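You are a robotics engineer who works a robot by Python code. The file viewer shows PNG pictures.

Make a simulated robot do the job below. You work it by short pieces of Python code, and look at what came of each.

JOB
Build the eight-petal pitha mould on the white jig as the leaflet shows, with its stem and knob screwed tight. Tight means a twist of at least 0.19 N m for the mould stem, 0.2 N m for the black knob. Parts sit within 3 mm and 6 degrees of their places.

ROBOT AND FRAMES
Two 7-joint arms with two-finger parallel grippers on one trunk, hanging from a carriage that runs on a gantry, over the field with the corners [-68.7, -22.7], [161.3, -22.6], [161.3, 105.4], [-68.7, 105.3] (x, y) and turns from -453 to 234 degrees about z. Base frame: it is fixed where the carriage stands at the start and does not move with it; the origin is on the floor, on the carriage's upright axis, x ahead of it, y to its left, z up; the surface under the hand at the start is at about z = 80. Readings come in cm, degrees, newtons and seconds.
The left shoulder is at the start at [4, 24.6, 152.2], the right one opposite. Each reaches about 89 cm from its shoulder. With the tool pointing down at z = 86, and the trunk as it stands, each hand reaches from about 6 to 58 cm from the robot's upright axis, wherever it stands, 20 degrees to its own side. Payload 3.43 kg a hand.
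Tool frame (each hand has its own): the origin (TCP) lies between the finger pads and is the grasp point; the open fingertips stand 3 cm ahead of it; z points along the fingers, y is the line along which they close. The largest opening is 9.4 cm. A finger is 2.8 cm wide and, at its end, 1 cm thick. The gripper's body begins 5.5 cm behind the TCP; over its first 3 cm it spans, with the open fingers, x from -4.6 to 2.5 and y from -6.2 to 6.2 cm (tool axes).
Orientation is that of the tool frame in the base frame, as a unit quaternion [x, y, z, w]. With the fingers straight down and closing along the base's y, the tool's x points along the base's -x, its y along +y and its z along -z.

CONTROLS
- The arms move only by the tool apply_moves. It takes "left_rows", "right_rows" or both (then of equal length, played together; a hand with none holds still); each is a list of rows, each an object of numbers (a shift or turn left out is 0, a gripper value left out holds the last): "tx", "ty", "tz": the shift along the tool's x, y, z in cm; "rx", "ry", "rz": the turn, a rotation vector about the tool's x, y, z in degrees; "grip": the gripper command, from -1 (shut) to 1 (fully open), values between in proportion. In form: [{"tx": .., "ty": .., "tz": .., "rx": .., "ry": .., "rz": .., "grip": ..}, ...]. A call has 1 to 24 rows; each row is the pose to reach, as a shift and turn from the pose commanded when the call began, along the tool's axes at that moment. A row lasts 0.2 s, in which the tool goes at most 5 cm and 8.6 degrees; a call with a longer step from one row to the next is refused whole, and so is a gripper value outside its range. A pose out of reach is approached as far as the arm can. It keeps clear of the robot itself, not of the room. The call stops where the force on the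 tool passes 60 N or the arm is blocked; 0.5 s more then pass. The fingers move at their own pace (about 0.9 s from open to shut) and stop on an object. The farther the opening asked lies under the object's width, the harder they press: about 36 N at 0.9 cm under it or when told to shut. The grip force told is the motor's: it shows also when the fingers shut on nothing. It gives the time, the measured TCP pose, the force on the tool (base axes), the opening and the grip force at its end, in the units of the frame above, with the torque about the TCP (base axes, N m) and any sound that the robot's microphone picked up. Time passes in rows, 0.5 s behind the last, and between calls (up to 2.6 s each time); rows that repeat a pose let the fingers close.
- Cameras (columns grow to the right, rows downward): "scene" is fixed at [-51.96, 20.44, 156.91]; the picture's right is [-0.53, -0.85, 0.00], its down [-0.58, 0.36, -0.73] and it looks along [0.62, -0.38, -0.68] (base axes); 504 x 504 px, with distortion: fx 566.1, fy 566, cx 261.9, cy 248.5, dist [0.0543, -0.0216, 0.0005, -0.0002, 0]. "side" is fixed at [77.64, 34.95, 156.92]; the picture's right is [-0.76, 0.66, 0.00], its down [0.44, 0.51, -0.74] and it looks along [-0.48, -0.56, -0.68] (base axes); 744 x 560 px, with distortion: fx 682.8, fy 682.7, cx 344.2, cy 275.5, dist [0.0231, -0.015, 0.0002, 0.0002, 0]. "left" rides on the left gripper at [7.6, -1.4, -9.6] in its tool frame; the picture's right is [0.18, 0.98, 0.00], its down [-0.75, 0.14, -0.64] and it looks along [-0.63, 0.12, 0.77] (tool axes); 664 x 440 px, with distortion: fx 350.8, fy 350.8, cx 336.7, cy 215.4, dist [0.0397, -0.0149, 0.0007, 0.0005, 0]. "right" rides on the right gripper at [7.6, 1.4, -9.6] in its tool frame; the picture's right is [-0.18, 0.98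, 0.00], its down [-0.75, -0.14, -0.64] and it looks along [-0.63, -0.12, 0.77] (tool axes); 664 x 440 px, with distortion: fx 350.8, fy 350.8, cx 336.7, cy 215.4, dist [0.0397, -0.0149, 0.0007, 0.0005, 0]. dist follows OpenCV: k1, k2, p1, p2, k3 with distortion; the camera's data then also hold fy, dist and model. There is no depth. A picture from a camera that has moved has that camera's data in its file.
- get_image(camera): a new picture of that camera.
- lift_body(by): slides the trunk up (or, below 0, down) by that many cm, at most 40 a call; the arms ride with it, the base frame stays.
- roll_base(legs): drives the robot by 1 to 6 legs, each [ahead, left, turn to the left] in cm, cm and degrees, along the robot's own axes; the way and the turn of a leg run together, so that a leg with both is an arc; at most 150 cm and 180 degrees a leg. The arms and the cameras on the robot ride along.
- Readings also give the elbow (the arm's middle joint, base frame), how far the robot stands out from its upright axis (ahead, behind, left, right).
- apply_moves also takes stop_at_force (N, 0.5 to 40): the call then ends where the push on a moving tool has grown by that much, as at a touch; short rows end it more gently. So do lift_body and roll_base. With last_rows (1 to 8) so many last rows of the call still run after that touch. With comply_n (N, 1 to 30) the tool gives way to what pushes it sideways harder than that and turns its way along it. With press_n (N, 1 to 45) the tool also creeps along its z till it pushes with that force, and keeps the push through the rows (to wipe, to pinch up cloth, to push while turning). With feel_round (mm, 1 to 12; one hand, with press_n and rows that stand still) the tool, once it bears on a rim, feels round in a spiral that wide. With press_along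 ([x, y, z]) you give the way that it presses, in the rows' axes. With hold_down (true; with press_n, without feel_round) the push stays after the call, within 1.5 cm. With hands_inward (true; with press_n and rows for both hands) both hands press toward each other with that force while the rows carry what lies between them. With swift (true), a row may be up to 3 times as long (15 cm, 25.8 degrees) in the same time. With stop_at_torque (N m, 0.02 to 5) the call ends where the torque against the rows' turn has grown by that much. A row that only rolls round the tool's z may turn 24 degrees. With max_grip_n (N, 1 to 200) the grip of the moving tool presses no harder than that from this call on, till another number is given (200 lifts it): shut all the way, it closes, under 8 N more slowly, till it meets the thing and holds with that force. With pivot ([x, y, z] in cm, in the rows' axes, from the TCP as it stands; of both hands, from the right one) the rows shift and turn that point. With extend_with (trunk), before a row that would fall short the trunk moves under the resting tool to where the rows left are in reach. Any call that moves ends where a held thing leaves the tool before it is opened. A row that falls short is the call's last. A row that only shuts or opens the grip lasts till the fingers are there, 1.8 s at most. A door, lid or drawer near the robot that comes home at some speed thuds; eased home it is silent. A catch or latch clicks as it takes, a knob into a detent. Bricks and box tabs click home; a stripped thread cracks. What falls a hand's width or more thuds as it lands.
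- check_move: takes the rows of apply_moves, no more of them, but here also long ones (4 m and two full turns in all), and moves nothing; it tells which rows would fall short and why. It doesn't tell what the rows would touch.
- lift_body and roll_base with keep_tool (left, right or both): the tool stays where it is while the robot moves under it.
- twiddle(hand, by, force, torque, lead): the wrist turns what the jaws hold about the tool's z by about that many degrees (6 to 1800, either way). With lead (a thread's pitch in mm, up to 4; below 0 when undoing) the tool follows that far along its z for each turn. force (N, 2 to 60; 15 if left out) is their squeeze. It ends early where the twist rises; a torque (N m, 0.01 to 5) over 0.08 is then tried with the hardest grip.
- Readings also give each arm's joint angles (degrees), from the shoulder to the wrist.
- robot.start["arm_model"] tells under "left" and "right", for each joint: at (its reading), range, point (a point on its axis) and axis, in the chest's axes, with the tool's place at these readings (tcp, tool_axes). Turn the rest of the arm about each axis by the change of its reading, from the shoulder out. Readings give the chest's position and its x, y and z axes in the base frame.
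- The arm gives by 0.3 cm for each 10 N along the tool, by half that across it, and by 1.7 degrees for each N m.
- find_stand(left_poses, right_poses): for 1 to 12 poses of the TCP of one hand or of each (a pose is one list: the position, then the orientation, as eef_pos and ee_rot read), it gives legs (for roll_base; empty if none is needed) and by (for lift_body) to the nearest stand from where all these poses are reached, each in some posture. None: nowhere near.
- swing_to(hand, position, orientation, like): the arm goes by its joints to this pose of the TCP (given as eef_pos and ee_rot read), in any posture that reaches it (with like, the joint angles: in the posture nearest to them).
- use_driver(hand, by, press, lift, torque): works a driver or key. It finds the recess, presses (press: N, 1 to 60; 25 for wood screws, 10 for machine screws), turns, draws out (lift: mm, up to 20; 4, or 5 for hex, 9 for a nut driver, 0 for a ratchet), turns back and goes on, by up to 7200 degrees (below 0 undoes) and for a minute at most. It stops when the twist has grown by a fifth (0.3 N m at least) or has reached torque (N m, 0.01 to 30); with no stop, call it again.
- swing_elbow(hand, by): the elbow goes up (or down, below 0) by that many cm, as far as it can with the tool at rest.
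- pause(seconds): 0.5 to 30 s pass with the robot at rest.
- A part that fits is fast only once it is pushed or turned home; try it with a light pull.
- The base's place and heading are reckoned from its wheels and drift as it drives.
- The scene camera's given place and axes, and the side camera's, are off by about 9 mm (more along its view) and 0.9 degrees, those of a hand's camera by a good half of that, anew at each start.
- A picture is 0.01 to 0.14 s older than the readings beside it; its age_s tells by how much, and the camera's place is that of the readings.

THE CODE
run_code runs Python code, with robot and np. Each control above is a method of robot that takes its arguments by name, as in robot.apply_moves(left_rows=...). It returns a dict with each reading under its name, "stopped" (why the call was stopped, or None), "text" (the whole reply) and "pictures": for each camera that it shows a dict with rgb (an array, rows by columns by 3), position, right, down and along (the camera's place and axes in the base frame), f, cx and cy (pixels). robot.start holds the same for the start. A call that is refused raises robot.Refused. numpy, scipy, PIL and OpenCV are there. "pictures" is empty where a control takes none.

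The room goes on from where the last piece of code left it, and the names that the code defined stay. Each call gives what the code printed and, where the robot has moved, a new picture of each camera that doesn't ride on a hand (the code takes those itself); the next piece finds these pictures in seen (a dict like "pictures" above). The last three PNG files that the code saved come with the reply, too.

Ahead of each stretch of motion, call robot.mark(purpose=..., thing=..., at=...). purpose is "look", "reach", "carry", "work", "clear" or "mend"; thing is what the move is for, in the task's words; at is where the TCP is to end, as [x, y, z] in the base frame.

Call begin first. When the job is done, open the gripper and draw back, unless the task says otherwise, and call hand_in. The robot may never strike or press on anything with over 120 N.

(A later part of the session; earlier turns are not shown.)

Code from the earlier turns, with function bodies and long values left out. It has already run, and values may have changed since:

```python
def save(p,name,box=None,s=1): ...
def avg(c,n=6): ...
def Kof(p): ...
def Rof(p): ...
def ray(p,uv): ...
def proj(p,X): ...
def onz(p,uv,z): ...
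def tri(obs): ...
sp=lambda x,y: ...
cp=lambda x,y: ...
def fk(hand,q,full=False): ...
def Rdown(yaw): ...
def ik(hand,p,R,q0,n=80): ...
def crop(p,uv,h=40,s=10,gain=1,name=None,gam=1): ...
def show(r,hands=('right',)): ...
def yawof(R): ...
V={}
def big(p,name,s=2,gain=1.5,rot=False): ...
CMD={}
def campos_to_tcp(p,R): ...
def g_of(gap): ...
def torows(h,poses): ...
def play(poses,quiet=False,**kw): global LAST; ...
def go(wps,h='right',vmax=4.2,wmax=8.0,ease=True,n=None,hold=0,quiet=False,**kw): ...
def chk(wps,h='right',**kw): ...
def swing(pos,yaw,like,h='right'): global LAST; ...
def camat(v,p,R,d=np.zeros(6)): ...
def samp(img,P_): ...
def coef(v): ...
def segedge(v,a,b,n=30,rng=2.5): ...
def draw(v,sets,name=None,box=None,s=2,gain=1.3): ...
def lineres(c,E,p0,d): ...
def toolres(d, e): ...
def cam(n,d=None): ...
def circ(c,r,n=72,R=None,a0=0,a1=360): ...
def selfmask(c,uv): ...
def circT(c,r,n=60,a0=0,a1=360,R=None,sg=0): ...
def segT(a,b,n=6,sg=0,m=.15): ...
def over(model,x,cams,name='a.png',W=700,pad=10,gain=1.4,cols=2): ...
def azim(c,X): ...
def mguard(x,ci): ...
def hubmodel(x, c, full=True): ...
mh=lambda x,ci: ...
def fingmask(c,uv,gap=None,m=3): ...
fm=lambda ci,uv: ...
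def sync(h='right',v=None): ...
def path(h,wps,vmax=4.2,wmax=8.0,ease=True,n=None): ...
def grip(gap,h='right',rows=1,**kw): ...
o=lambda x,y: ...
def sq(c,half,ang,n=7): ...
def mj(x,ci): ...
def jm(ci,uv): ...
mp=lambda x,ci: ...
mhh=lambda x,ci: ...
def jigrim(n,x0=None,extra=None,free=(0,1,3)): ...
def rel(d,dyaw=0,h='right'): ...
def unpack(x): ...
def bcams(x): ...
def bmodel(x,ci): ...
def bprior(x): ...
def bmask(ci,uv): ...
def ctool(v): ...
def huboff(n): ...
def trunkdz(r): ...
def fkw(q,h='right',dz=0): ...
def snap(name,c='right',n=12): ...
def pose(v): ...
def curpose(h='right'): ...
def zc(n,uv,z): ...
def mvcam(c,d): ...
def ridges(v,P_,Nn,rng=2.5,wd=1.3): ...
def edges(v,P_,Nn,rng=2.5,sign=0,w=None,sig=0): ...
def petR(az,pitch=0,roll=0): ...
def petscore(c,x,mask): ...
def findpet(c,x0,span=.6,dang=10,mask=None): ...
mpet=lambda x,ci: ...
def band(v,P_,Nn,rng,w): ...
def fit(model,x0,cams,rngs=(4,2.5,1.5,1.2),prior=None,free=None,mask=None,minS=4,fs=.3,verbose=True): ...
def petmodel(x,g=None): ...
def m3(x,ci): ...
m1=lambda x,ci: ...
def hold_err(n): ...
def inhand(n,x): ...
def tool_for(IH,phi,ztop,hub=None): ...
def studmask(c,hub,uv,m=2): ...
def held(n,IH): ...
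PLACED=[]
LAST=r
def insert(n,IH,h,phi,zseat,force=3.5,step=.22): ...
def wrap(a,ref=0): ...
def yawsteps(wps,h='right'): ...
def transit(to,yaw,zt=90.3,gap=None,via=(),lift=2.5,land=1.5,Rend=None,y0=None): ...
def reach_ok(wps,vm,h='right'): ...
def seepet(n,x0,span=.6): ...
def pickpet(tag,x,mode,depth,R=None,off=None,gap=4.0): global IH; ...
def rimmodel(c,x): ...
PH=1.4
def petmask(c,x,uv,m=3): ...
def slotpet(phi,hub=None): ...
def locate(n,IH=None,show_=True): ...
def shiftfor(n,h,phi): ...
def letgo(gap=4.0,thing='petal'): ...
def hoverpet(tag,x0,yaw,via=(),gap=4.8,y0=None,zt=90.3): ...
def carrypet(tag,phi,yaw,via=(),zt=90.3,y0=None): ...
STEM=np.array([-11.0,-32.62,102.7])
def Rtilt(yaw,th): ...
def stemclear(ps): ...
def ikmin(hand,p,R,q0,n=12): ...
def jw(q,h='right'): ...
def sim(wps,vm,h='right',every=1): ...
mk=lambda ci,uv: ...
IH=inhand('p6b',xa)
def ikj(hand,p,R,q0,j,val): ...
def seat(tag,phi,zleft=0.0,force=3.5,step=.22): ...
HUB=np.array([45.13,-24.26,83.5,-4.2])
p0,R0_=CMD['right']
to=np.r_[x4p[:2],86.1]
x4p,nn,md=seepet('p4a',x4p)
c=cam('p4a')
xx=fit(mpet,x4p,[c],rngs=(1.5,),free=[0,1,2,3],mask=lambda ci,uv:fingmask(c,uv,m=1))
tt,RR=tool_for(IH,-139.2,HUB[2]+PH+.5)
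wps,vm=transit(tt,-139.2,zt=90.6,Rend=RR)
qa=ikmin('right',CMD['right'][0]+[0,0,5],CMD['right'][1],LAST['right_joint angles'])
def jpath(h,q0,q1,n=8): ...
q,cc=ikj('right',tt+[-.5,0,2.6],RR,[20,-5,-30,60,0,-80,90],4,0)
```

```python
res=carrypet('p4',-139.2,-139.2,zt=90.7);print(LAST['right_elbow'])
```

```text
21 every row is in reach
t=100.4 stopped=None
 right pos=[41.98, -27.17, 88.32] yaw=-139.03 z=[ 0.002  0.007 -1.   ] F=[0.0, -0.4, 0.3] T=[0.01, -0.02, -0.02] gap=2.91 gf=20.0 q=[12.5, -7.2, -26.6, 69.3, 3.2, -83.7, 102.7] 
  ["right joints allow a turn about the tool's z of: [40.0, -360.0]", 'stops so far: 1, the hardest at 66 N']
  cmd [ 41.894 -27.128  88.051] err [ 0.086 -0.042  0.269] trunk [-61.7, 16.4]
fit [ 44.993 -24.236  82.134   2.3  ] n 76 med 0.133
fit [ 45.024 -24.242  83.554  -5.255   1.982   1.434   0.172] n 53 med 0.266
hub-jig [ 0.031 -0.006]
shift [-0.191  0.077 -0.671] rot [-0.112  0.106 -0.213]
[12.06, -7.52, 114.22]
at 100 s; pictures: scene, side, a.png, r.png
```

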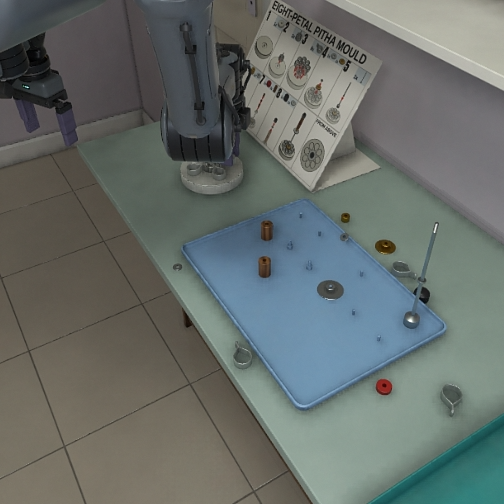

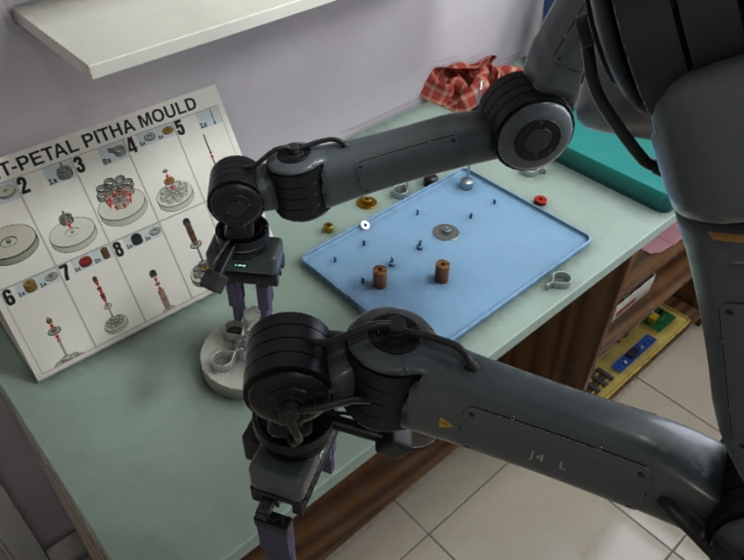

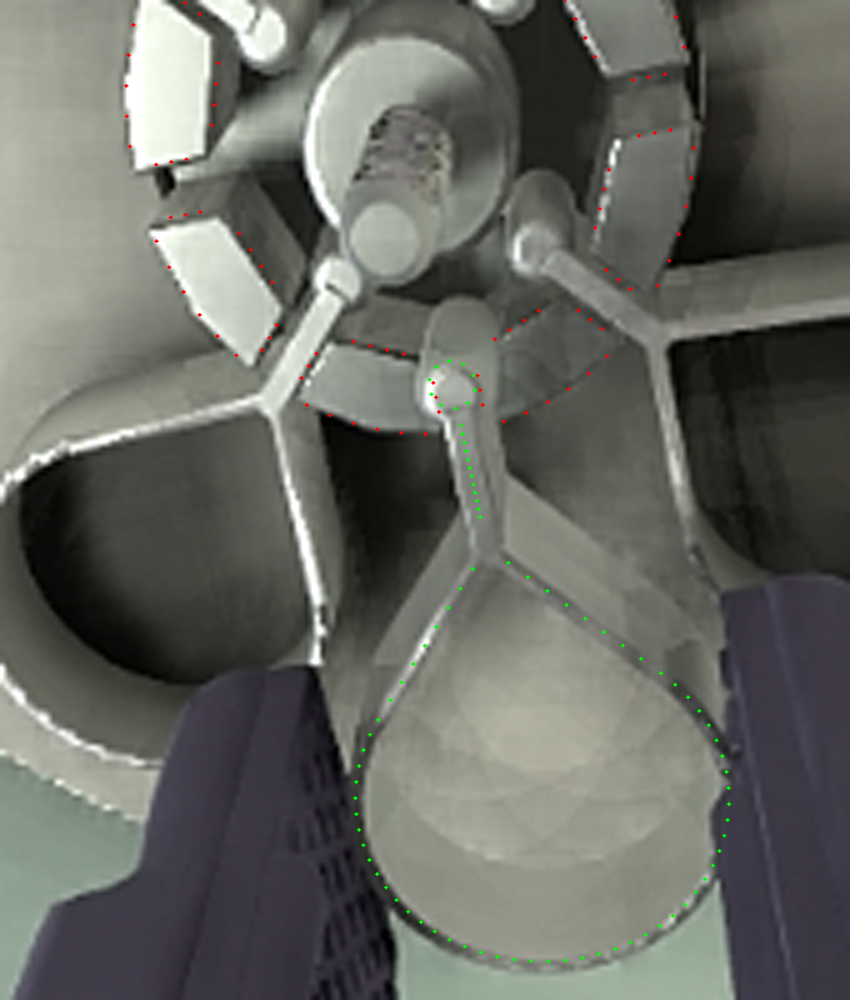

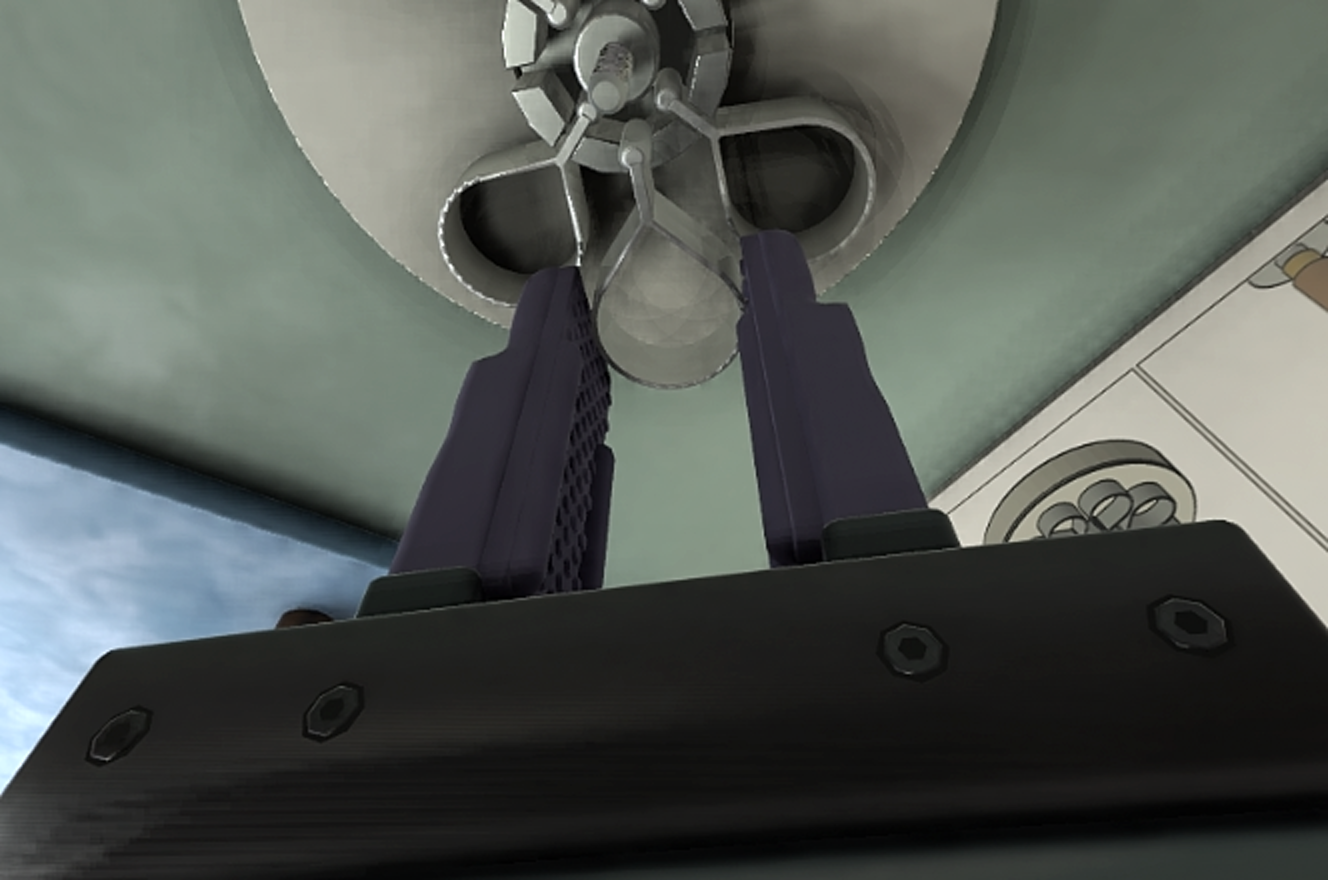

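```python
def neigh(n,phis,h,IH=None):
    c=cam(n);xp=held(n,IH) if IH is not None else None;out=[]
    for ph in phis:
        x=slotpet(ph,h);mk=lambda ci,uv:fingmask(c,uv,m=1)&(petmask(c,xp,uv,1) if xp is not None else True)
        try:
            x=fit(mpet,x,[c],rngs=(5,3,1.5),free=[0,1,3],mask=mk,verbose=False)
            print('slot',ph,'ring az',wrap(np.degrees(np.arctan2(x[1]-h[1],x[0]-h[0])),ph).round(1),'r',np.hypot(x[0]-h[0],x[1]-h[1]).round(2),'own az',(x[3]-180).round(1),'n',len(fit.res),np.median(np.abs(fit.res)).round(2));out.append(x)
        except Exception as e: print(ph,e)
    return out
j,h,xp=res;nb=neigh('p4c',[175.9,-94.1],h,IH)
print([np.linalg.norm(x[:2]-slotpet(-139.2,h)[:2]) for x in nb])
if min(np.linalg.norm(x[:2]-slotpet(-139.2,h)[:2]) for x in nb)>3.1:
    up=seat('p4',-139.2,zleft=.47,force=3)
```

```text
slot 175.9 ring az 176.3 r 4.21 own az 175.9 n 61 0.09
slot -94.1 ring az -94.3 r 4.26 own az -93.8 n 62 0.1
[np.float64(3.2224114044406234), np.float64(3.267534568724588)]
fit [ 44.993 -24.236  82.134   2.3  ] n 76 med 0.133
fit [ 45.024 -24.242  83.554  -5.255   1.982   1.434   0.172] n 53 med 0.266
hub-jig [ 0.031 -0.006]
shift [-0.191  0.077 -0.671] rot [-0.112  0.106 -0.213]
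fit [ 44.922 -24.254  82.066   2.3  ] n 73 med 0.131
fit [ 44.973 -24.24   83.486  -4.266   1.982   1.434   0.172] n 56 med 0.358
hub-jig [0.051 0.014]
shift [ 0.046 -0.087 -0.149] rot [-0.103  0.085 -0.239]
fit [ 44.95  -24.271  82.103   2.3  ] n 74 med 0.108
fit [ 44.985 -24.278  83.523  -3.621   1.982   1.434   0.172] n 53 med 0.308
hub-jig [ 0.035 -0.007]
shift [-0.048 -0.024 -0.128] rot [-0.172  0.049  0.233]
t=103.8 stopped=stopped in row 6 (right hand): the force on the tool changed by as much as was asked; the commanded pose now lies on the row's line, as far along as the tool got
 right pos=[41.81, -27.22, 86.85] yaw=-139.40 z=[ 0.002  0.007 -1.   ] F=[0.3, 0.6, 0.5] T=[0.01, -0.05, 0.02] gap=2.91 gf=19.5 q=[12.7, -7.5, -26.4, 66.7, 3.6, -81.4, 102.6] 
  ["right joints allow a turn about the tool's z of: [20.0, -360.0]", 'stops so far: 1, the hardest at 66 N', "stopped in row 6 (right hand): the force on the tool changed by as much as was asked; the commanded pose now lies on the row's line, as far along as the tool got"]
  cmd [ 41.81 -27.22  86.85] err [0. 0. 0.] trunk [-61.7, 16.4]
fit [ 44.978 -24.278  82.111   2.3  ] n 72 med 0.107
fit [ 45.032 -24.274  83.531  -4.788   1.982   1.434   0.172] n 60 med 0.259
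hub-jig [0.055 0.005]
petal top over hub top 0.7174030481325957
at 104 s; pictures: scene, side, a.png
```

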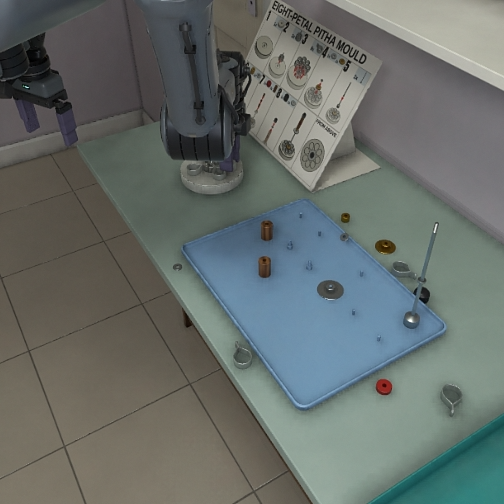

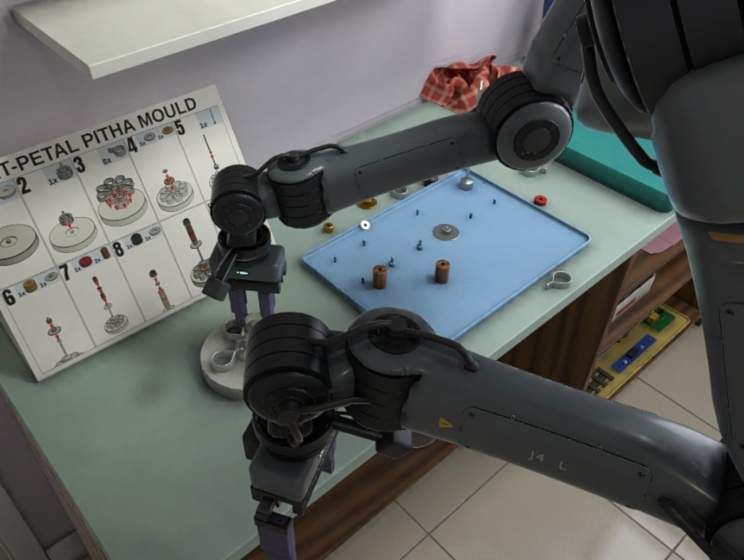

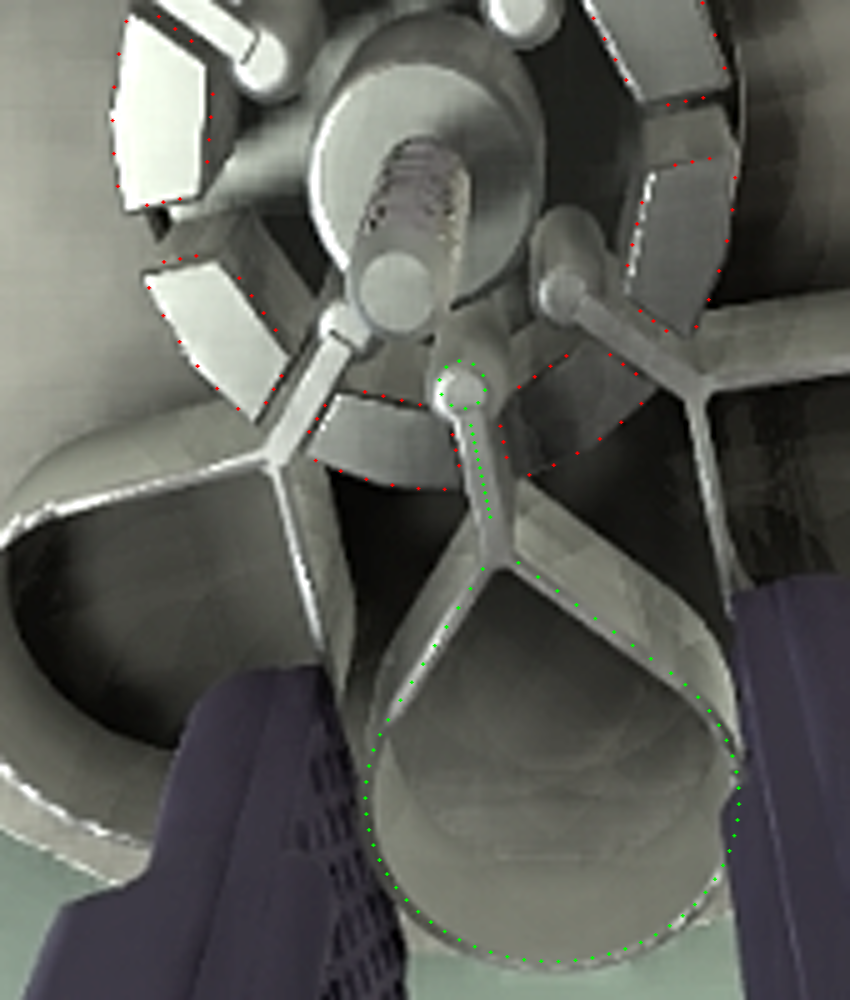

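```python
TIP=3.3
def dropin(tag,phi):
    robot.mark(purpose='clear',thing='petal',at=[float(a) for a in CMD['right'][0]+[0,0,3]])
    p,R=CMD['right'];play({'right':[(p+[0,0,.06],R,g_of(3.6))]*4},quiet=True)
    v=snap(tag+'g');PLACED.append(phi);j,h,_=locate(tag+'g',None,False);c=cam(tag+'g')
    x=slotpet(phi,h);mk=lambda ci,uv:fingmask(c,uv,m=1)
    x=fit(mpet,x,[c],rngs=(5,3,1.5),free=[0,1,3],mask=mk);x=fit(mpet,x,[c],rngs=(1.5,),free=[0,1,2,3],mask=mk)
    print('top over hub',x[2]-h[2],'r',np.hypot(x[0]-h[0],x[1]-h[1]),'az',wrap(x[3]-180,phi))
    sets=[proj(c,np.vstack([k[0] for k in hubmodel(h,None)])),proj(c,np.vstack([k[0] for k in petmodel(slotpet(phi,h))]))]
    P_=np.vstack(sets);m=(P_.min(0)+P_.max(0))/2;m[1]=max(m[1],100);draw(c,sets,'a.png',(m[0]-85,m[1]-100,m[0]+85,m[1]+100),5,1.5);sync('right',tag+'g')
    return x[2]-h[2]
dropin('p4',-139.2)
```

```text
fit [ 44.982 -24.271  82.112   2.3  ] n 89 med 0.113
fit [ 44.984 -24.257  83.532  -4.113   1.982   1.434   0.172] n 67 med 0.401
hub-jig [0.001 0.014]
fit [ 41.816 -27.066  83.532  40.615] n 62 med 0.212
fit [ 41.776 -27.091  83.431  40.735] n 62 med 0.1
top over hub -0.10091920410611976 r 4.280669352836817 az -139.26461998247407
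at 105 s; pictures: scene, side, a.png
```

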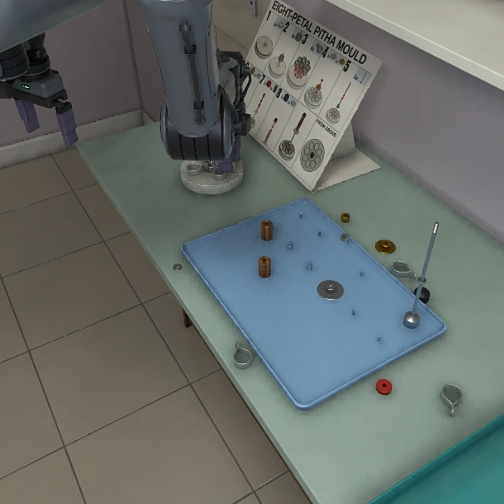

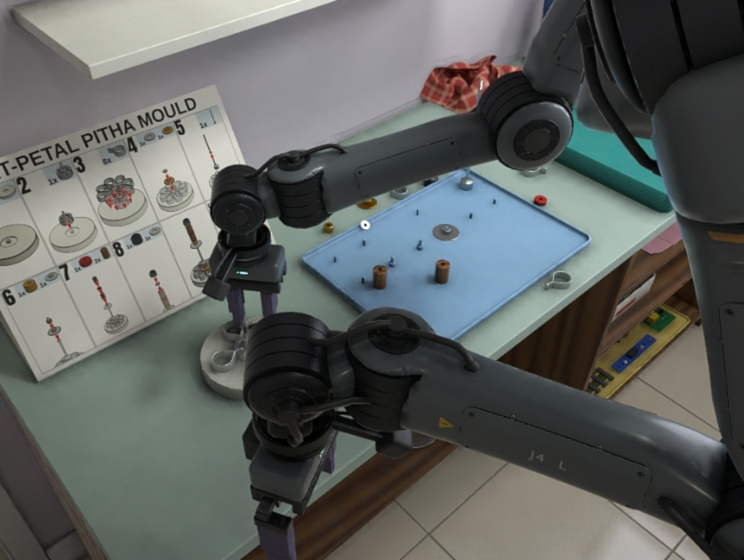

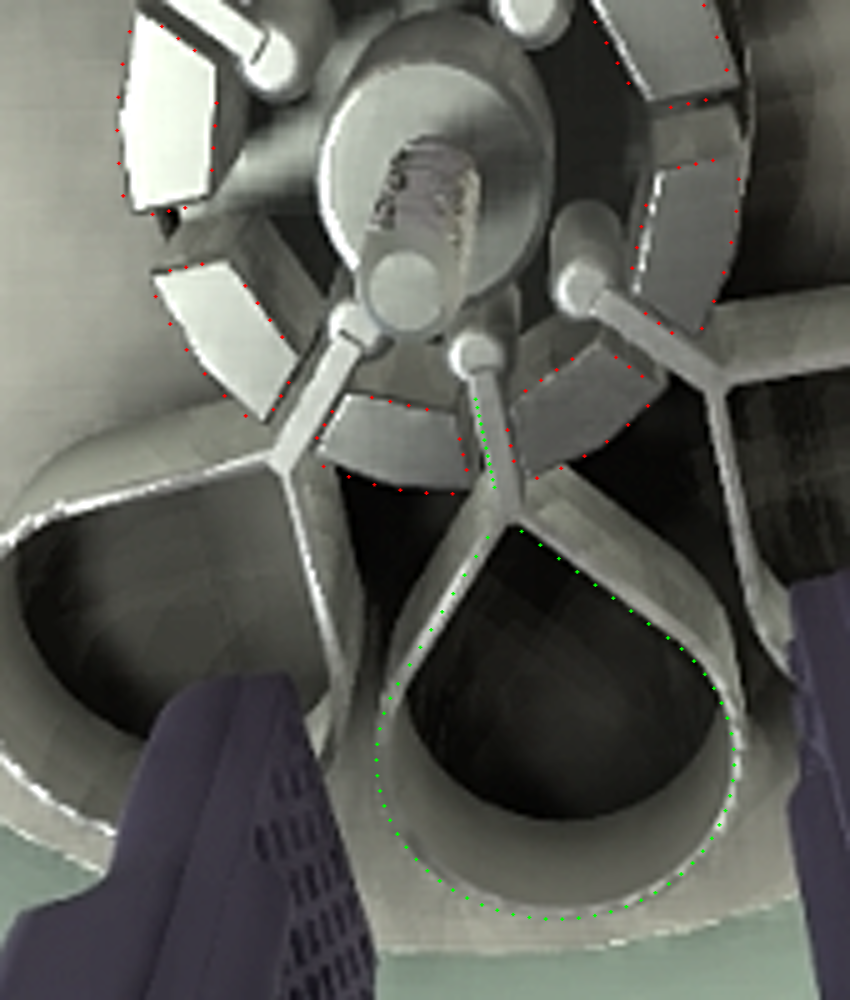

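```python
p0=CMD['right'][0];to=np.array([-.1,-39.9,86.0])
wps=[(np.r_[p0[:2],88.8],None),(p0*[1,1,0]+[-1.5,-.3,89.8],-140,4.4),((22,-31.5,89.8),-150),((7,-37.8,88.3),-158)];vm=[2.2,3,4.2,4]
if reach_ok(wps+[(to,-159)],vm+[2]):
    robot.mark(purpose='reach',thing='petal',at=[float(a) for a in to]);go(wps,vmax=vm)
    big(snap('p7w'),'r.png',gain=1.2);print(jw(LAST['right_joint angles'])[3:].round(1))
    q=sim([(to+[1,0,1],-159),(to,None),(to-[0,0,2],None)],[3,2,2]);print(jw(q)[3:].round(1))
```

```text
16 every row is in reach
t=108.0 stopped=None
 right pos=[6.92, -37.92, 88.18] yaw=-157.74 z=[ 0.004 -0.001 -1.   ] F=[-0.2, -0.2, 0.3] T=[0.0, 0.05, 0.0] gap=4.45 gf=0.1 q=[-4.0, -1.9, 23.1, 91.1, -1.2, -86.5, 75.1] 
  ["right joints allow a turn about the tool's z of: [180.0, -360.0]", 'stops so far: 1, the hardest at 66 N']
  cmd [  7.  -37.8  88.3] err [-0.08 -0.12 -0.12] trunk [-61.7, 16.4]
[[  2.7  -2.2 112.4]
 [  5.8 -30.1 107.6]
 [  6.8 -37.8 107.2]
 [  6.8 -37.8 101.7]]
[  6.2 -38.1  88.1] [ -4.  -2.  24.  91.  -1. -87.  75.] elbow [  3.  -2. 112.] j5 [  5. -30. 108.]
[  4.  -38.8  87.7] [ -3.  -1.  27.  89.  -2. -86.  73.] elbow [  2.  -3. 112.] j5 [  3. -31. 107.]
[  1.6 -39.7  87.1] [ -1.  -0.  31.  86.  -4. -85.  71.] elbow [  2.  -4. 112.] j5 [  1. -32. 107.]
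[  0.  -39.9  86.1] [ -1.   0.  34.  84.  -5. -83.  69.] elbow [  2.  -4. 112.] j5 [ -0. -32. 106.]
[ -0.1 -39.9  84.6] [ -0.   1.  33.  81.  -4. -81.  69.] elbow [  2.  -5. 113.] j5 [ -0. -32. 105.]
[ -0.1 -39.9  84. ] [ -0.   1.  33.  79.  -4. -80.  69.] elbow [  2.  -5. 113.] j5 [ -0. -32. 104.]
[[  1.8  -5.  112.5]
 [ -0.1 -32.2 104.4]
 [ -0.1 -39.9 103. ]
 [ -0.1 -39.9  97.5]]
at 108 s; pictures: scene, side, r.png
```

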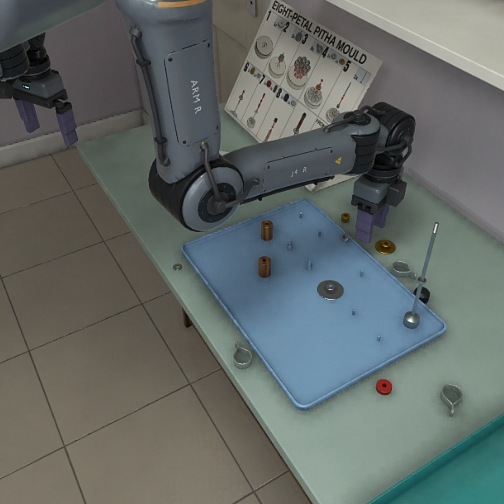

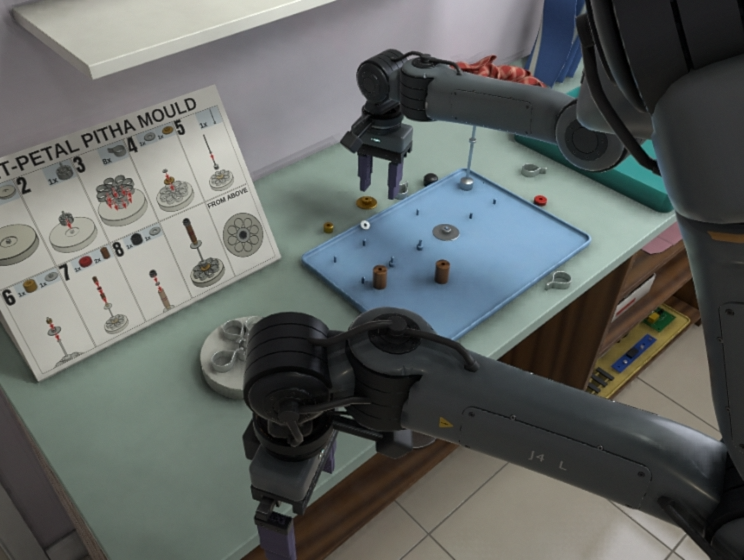

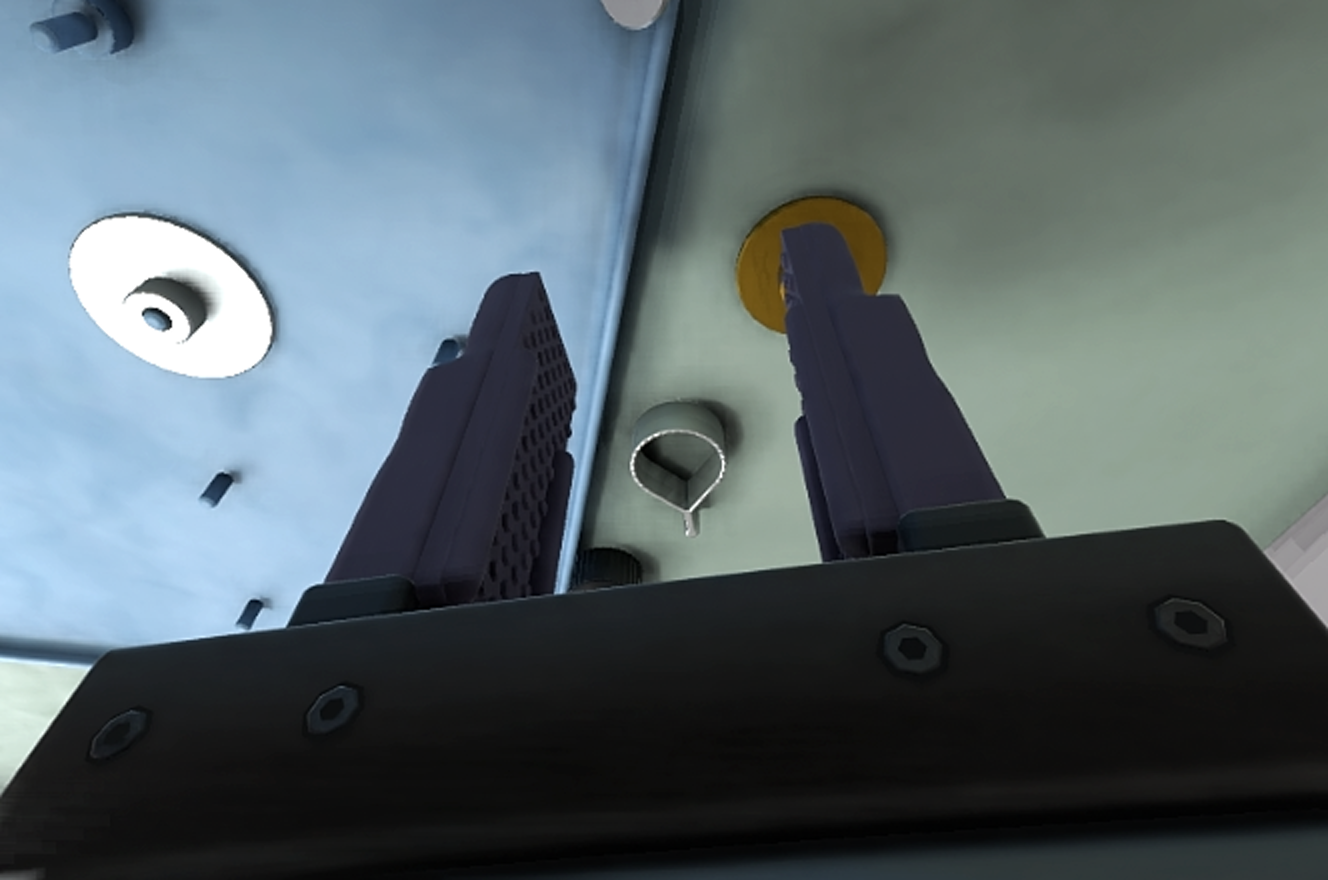

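```python
c=cam('p7w');x7=findpet(c,[-.1,-39.9,81.1,-159]);x7=fit(mpet,x7,[c],rngs=(3,2,1.5),free=[0,1,2,3])
def plane(c,E):
    d=ray(c,E);n=np.linalg.svd(d)[2][-1];return n,n@c['position']
E1=segedge(c,(336,30),(289,270),40,3);c1=cam('r1');E2=segedge(c1,(215,166.5),(310,191),30,3)
(n1,d1),(n2,d2)=plane(c,E1),plane(c1,E2)
for xx in(-3,0,5,12):
    yz=np.linalg.solve(np.array([n1[1:],n2[1:]]),[d1-n1[0]*xx,d2-n2[0]*xx]);print(xx,yz)
print(onz(c,E1[[0,-1]],80.9))
a=draw(c,[E1],None,(240,0,440,300),3);b=draw(c1,[E2],None,(190,130,390,250),4);bb=np.zeros((900,800,3),np.uint8);bb[:480]=b;save(np.hstack([a,bb]),'a.png')
sync('right','p7w');to=np.r_[x7[:2],85.8]
go([(to+[1.2,.3,1.1],x7[3]),(to,None)],vmax=[3,1.6])
x7,nn,md=seepet('p7a',x7);c=cam('p7a');x7=fit(mpet,x7,[c],rngs=(1.5,),free=[0,1,2,3],mask=lambda ci,uv:fingmask(c,uv,m=1))
```

```text
fit [  -0.722  -39.742   80.98  -159.006] n 76 med 0.093
-3 [-37.108  81.184]
0 [-37.112  81.159]
5 [-37.119  81.116]
12 [-37.128  81.058]
[[ 10.347 -37.123  80.9  ]
 [ -4.863 -37.137  80.9  ]]
t=109.2 stopped=None
 right pos=[-0.74, -39.62, 85.88] yaw=-159.27 z=[-0.001  0.004 -1.   ] F=[-0.1, 0.1, 0.8] T=[-0.02, -0.04, 0.01] gap=4.45 gf=0.0 q=[-1.2, 0.7, 34.9, 83.4, -10.0, -82.9, 73.5] 
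  ["right joints allow a turn about the tool's z of: [250.0, -360.0]", 'stops so far: 1, the hardest at 66 N']
  cmd [ -0.722 -39.742  85.8  ] err [-0.018  0.122  0.08 ] trunk [-61.7, 16.4]
fit [  -0.62   -39.745   80.98  -159.194] n 75 med 0.102
fit [  -0.602  -39.742   81.02  -159.225] n 75 med 0.078
at 109 s; pictures: scene, side, a.png, b.png, r.png
```

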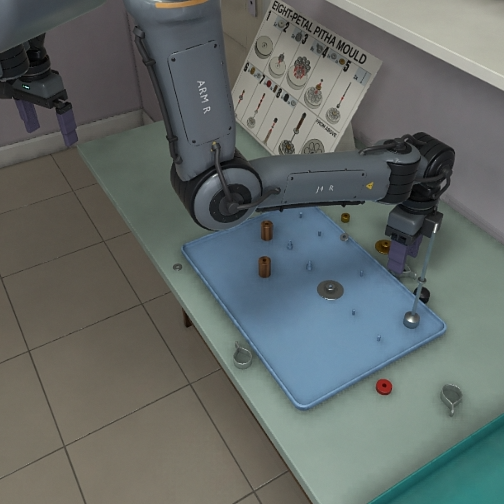

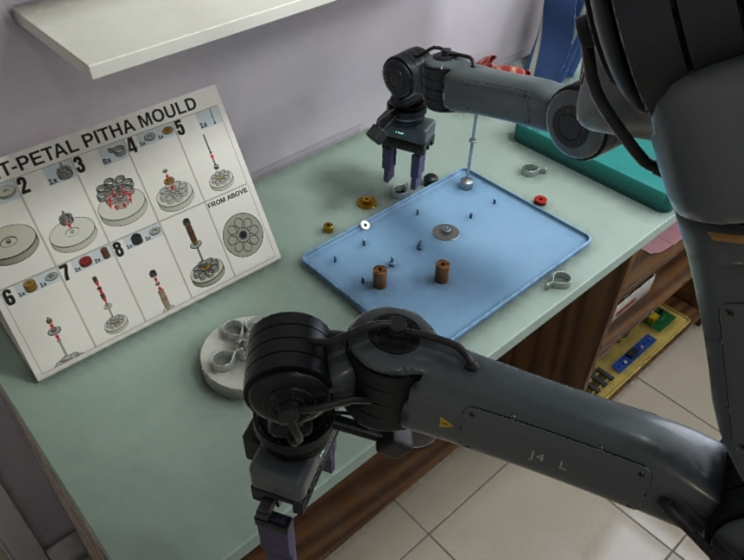

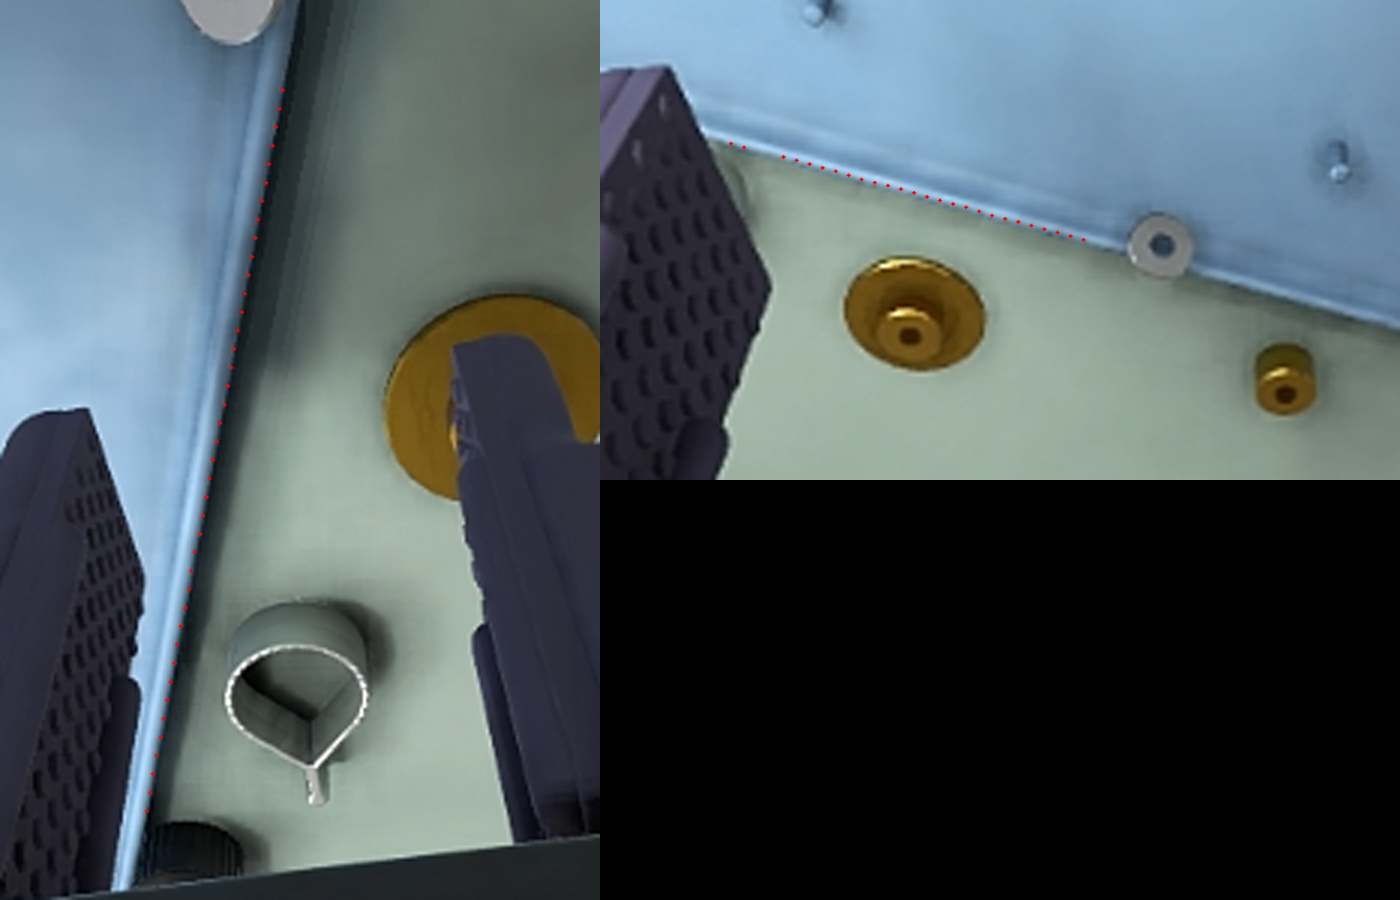

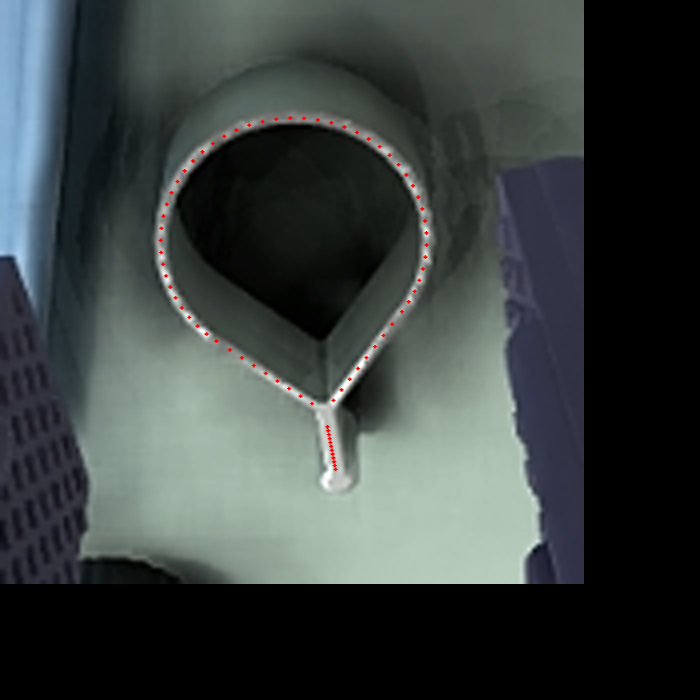

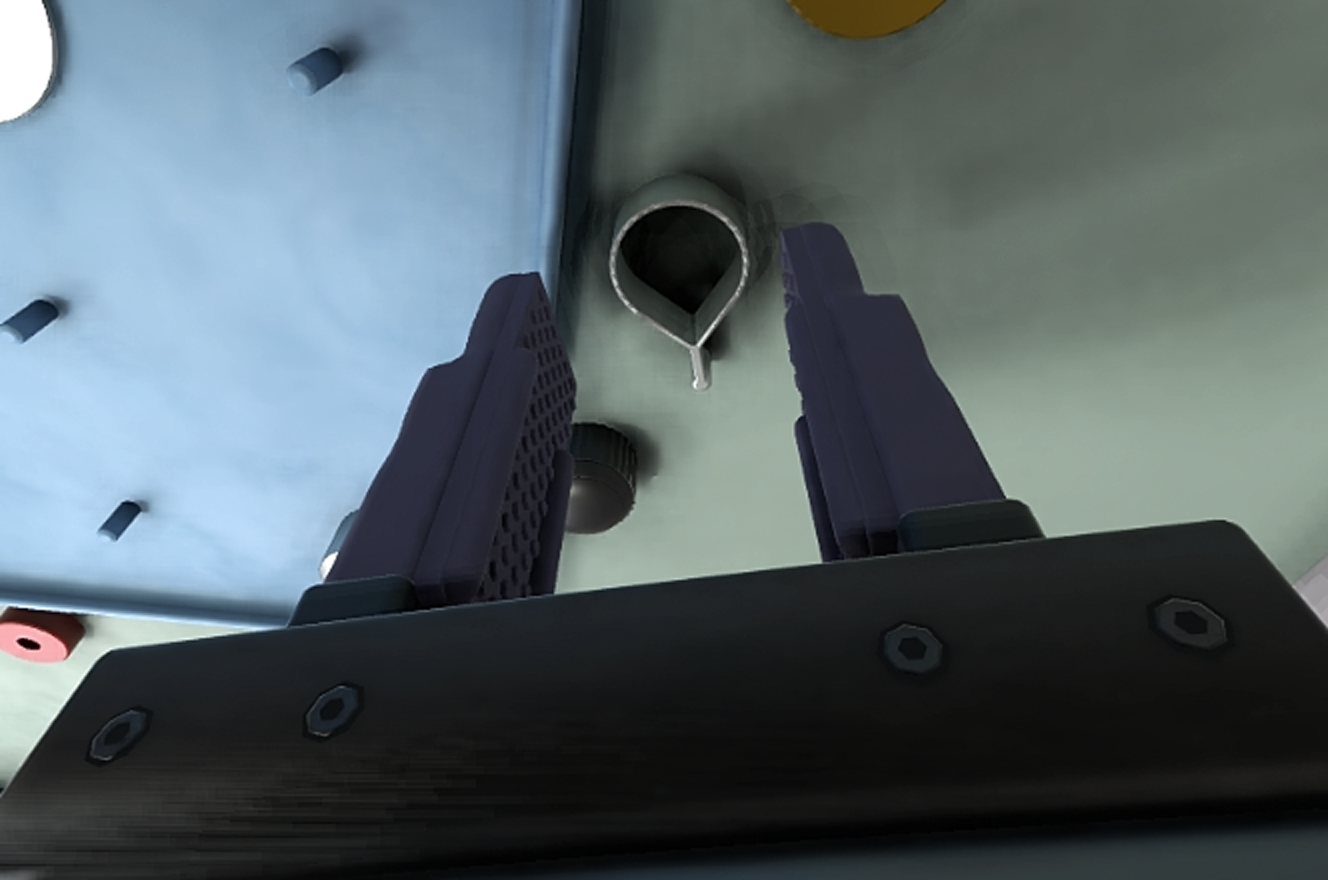

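```python
R7=Rdown(x7[3]+34);off=np.array([0,0,TIP-.6])-R7@np.array([.5,0,0]);t7=x7[:3]+off
q,cc=ikj('right',t7,R7,LAST['right_joint angles'],4,-30);print(q.round(0),jw(q)[3:6].round(1),np.linalg.norm(jw(q)[4][:2]-STEM[:2]))
sync('right','p7a')
robot.mark(purpose='reach',thing='petal',at=[float(a) for a in t7])
go([(t7+[0,0,1.1],R7,3.7)],wmax=8)
x7b,nn,md=seepet('p7a',x7,.35);c=cam('p7a');x7b=fit(mpet,x7b,[c],rngs=(1.5,),free=[0,1,2,3],mask=lambda ci,uv:fingmask(c,uv,m=1));print(jw(LAST['right_joint angles'])[4])
p,R=pose(V['p7a']);print('petal in tool',inhand('p7a',x7b)[0],'finger corner y',(p+R@[1.4,-(1.85+1),3])[1])
```

```text
[ -1.   7.  33.  76. -30. -77.  61.] [[ -1.5  -6.2 112.9]
 [ -4.2 -33.3 104.4]
 [ -0.9 -40.1 102.7]] 6.850970717086689
t=110.9 stopped=None
 right pos=[-0.85, -40.2, 84.79] yaw=-125.38 z=[ 0.001 -0.002 -1.   ] F=[0.3, -1.0, 0.4] T=[0.0, -0.03, 0.01] gap=3.75 gf=0.1 q=[-1.0, 4.4, 34.6, 79.2, -25.0, -79.9, 54.7] 
  ["right joints allow a turn about the tool's z of: [280.0, -330.0]", 'stops so far: 1, the hardest at 66 N']
  cmd [ -0.89  -40.151  84.82 ] err [ 0.04  -0.049 -0.03 ] trunk [-61.7, 16.4]
fit [  -0.532  -39.8     81.02  -159.542] n 72 med 0.101
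fit [  -0.536  -39.805   81.004 -159.54 ] n 72 med 0.11
[ -3.323 -32.864 105.164]
petal in tool [0.452 0.009 3.794] finger corner y -37.37593104161859
at 111 s; pictures: scene, side, b.png, r.png
```

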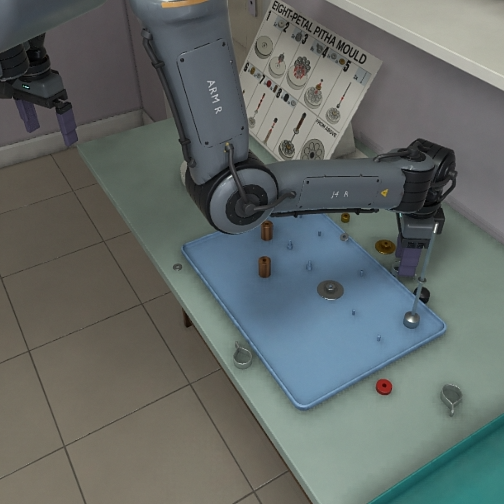

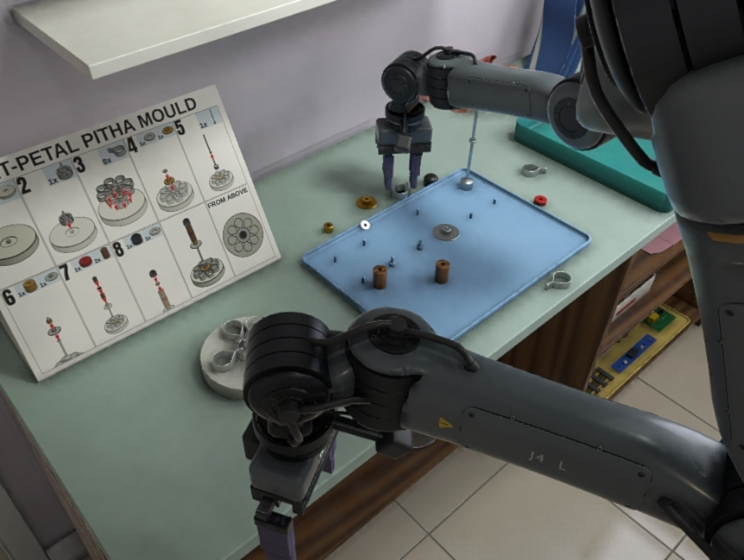

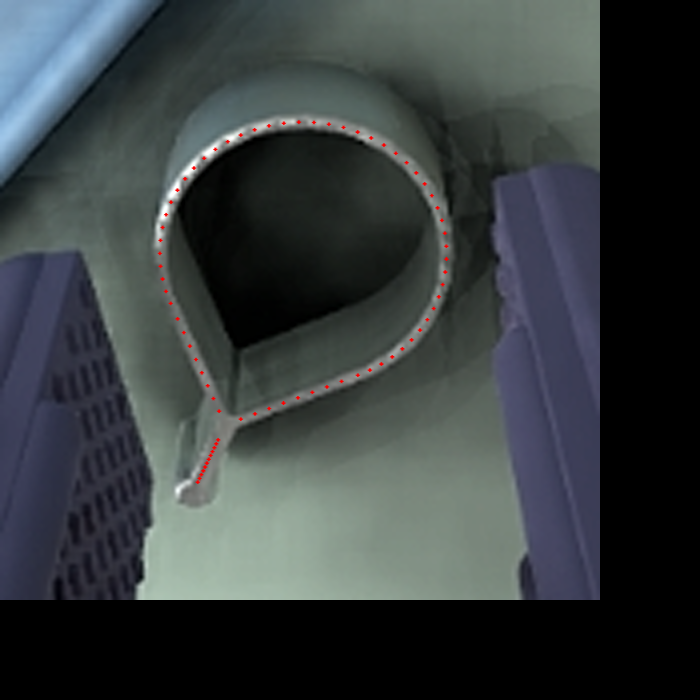

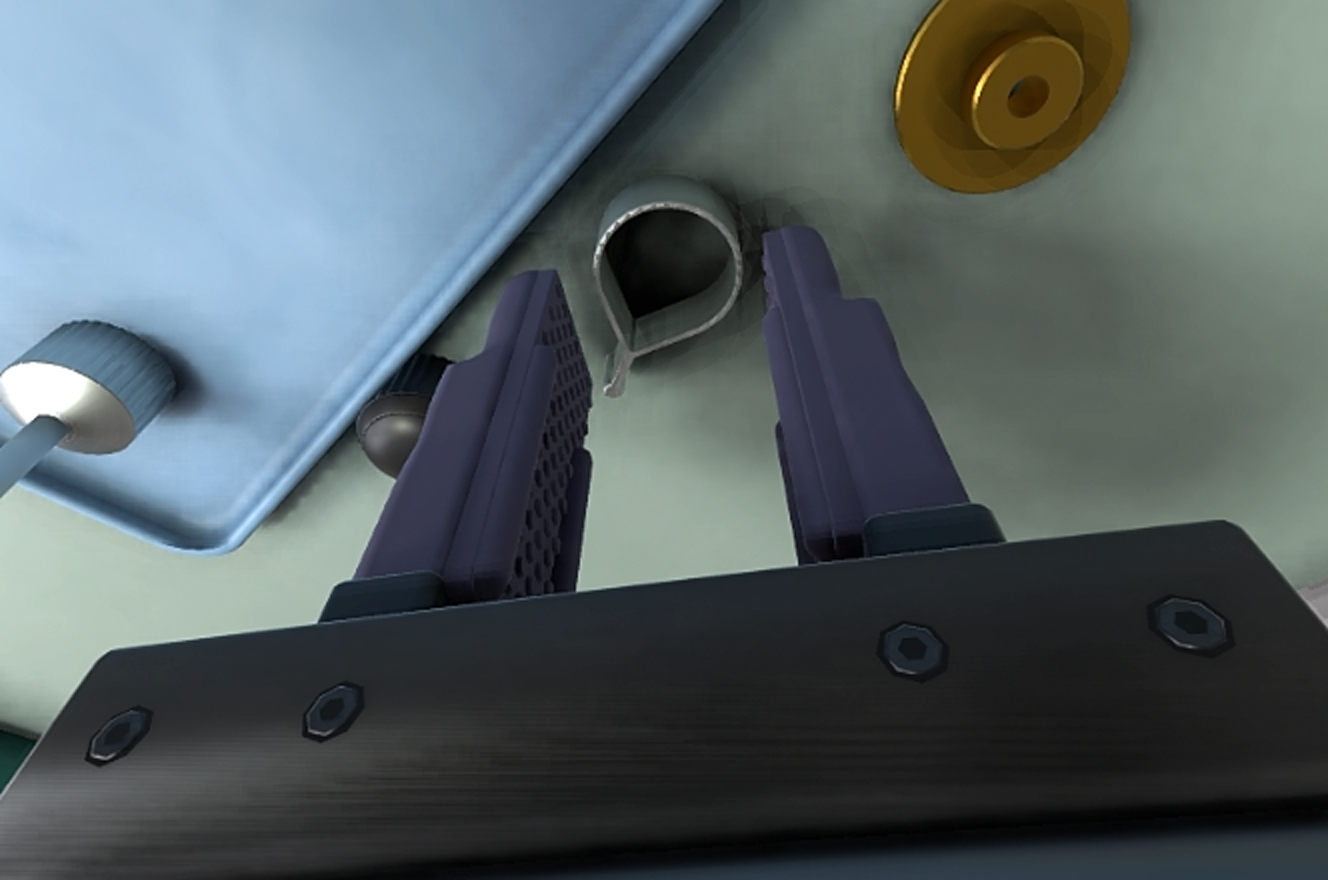

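```python
xa=pickpet('p7',x7b,'A',0,R=pose(V['p7a'])[1],off=np.array([0,0,TIP-.62])-R7@np.array([.45,0,0]),gap=3.7)
big(V['p7b'],'r.png',gain=1.3)
```

```text
t=111.8 stopped=None
 right pos=[-0.83, -40.27, 83.71] yaw=-125.33 z=[-0.002 -0.001 -1.   ] F=[-0.2, 0.6, 0.7] T=[0.01, 0.02, 0.01] gap=3.75 gf=0.1 q=[-0.9, 5.3, 33.6, 76.8, -24.0, -77.9, 54.6] 
  ["right joints allow a turn about the tool's z of: [280.0, -330.0]", 'stops so far: 1, the hardest at 66 N']
  cmd [ -0.796 -40.172  83.684] err [-0.034 -0.098  0.026] trunk [-61.7, 16.4]
t=112.8 stopped=None
 right pos=[-0.83, -40.29, 83.72] yaw=-125.33 z=[-0.002 -0.001 -1.   ] F=[0.7, -0.5, -0.3] T=[-0.03, 0.01, -0.01] gap=2.88 gf=20.7 q=[-0.9, 5.3, 33.6, 76.8, -24.0, -77.9, 54.6] 
  ["right joints allow a turn about the tool's z of: [280.0, -330.0]", 'stops so far: 1, the hardest at 66 N']
  cmd [ -0.796 -40.172  83.684] err [-0.034 -0.118  0.036] trunk [-61.7, 16.4]
fit [  -0.645  -39.801   81.055 -158.918] n 62 med 0.111
fit [  -0.653  -39.809   81.03  -158.959] n 62 med 0.127
in hand [ 0.479 -0.027  2.67 ] [-146.422   -0.131  179.999]
at 113 s; pictures: scene, side, b.png, r.png
```

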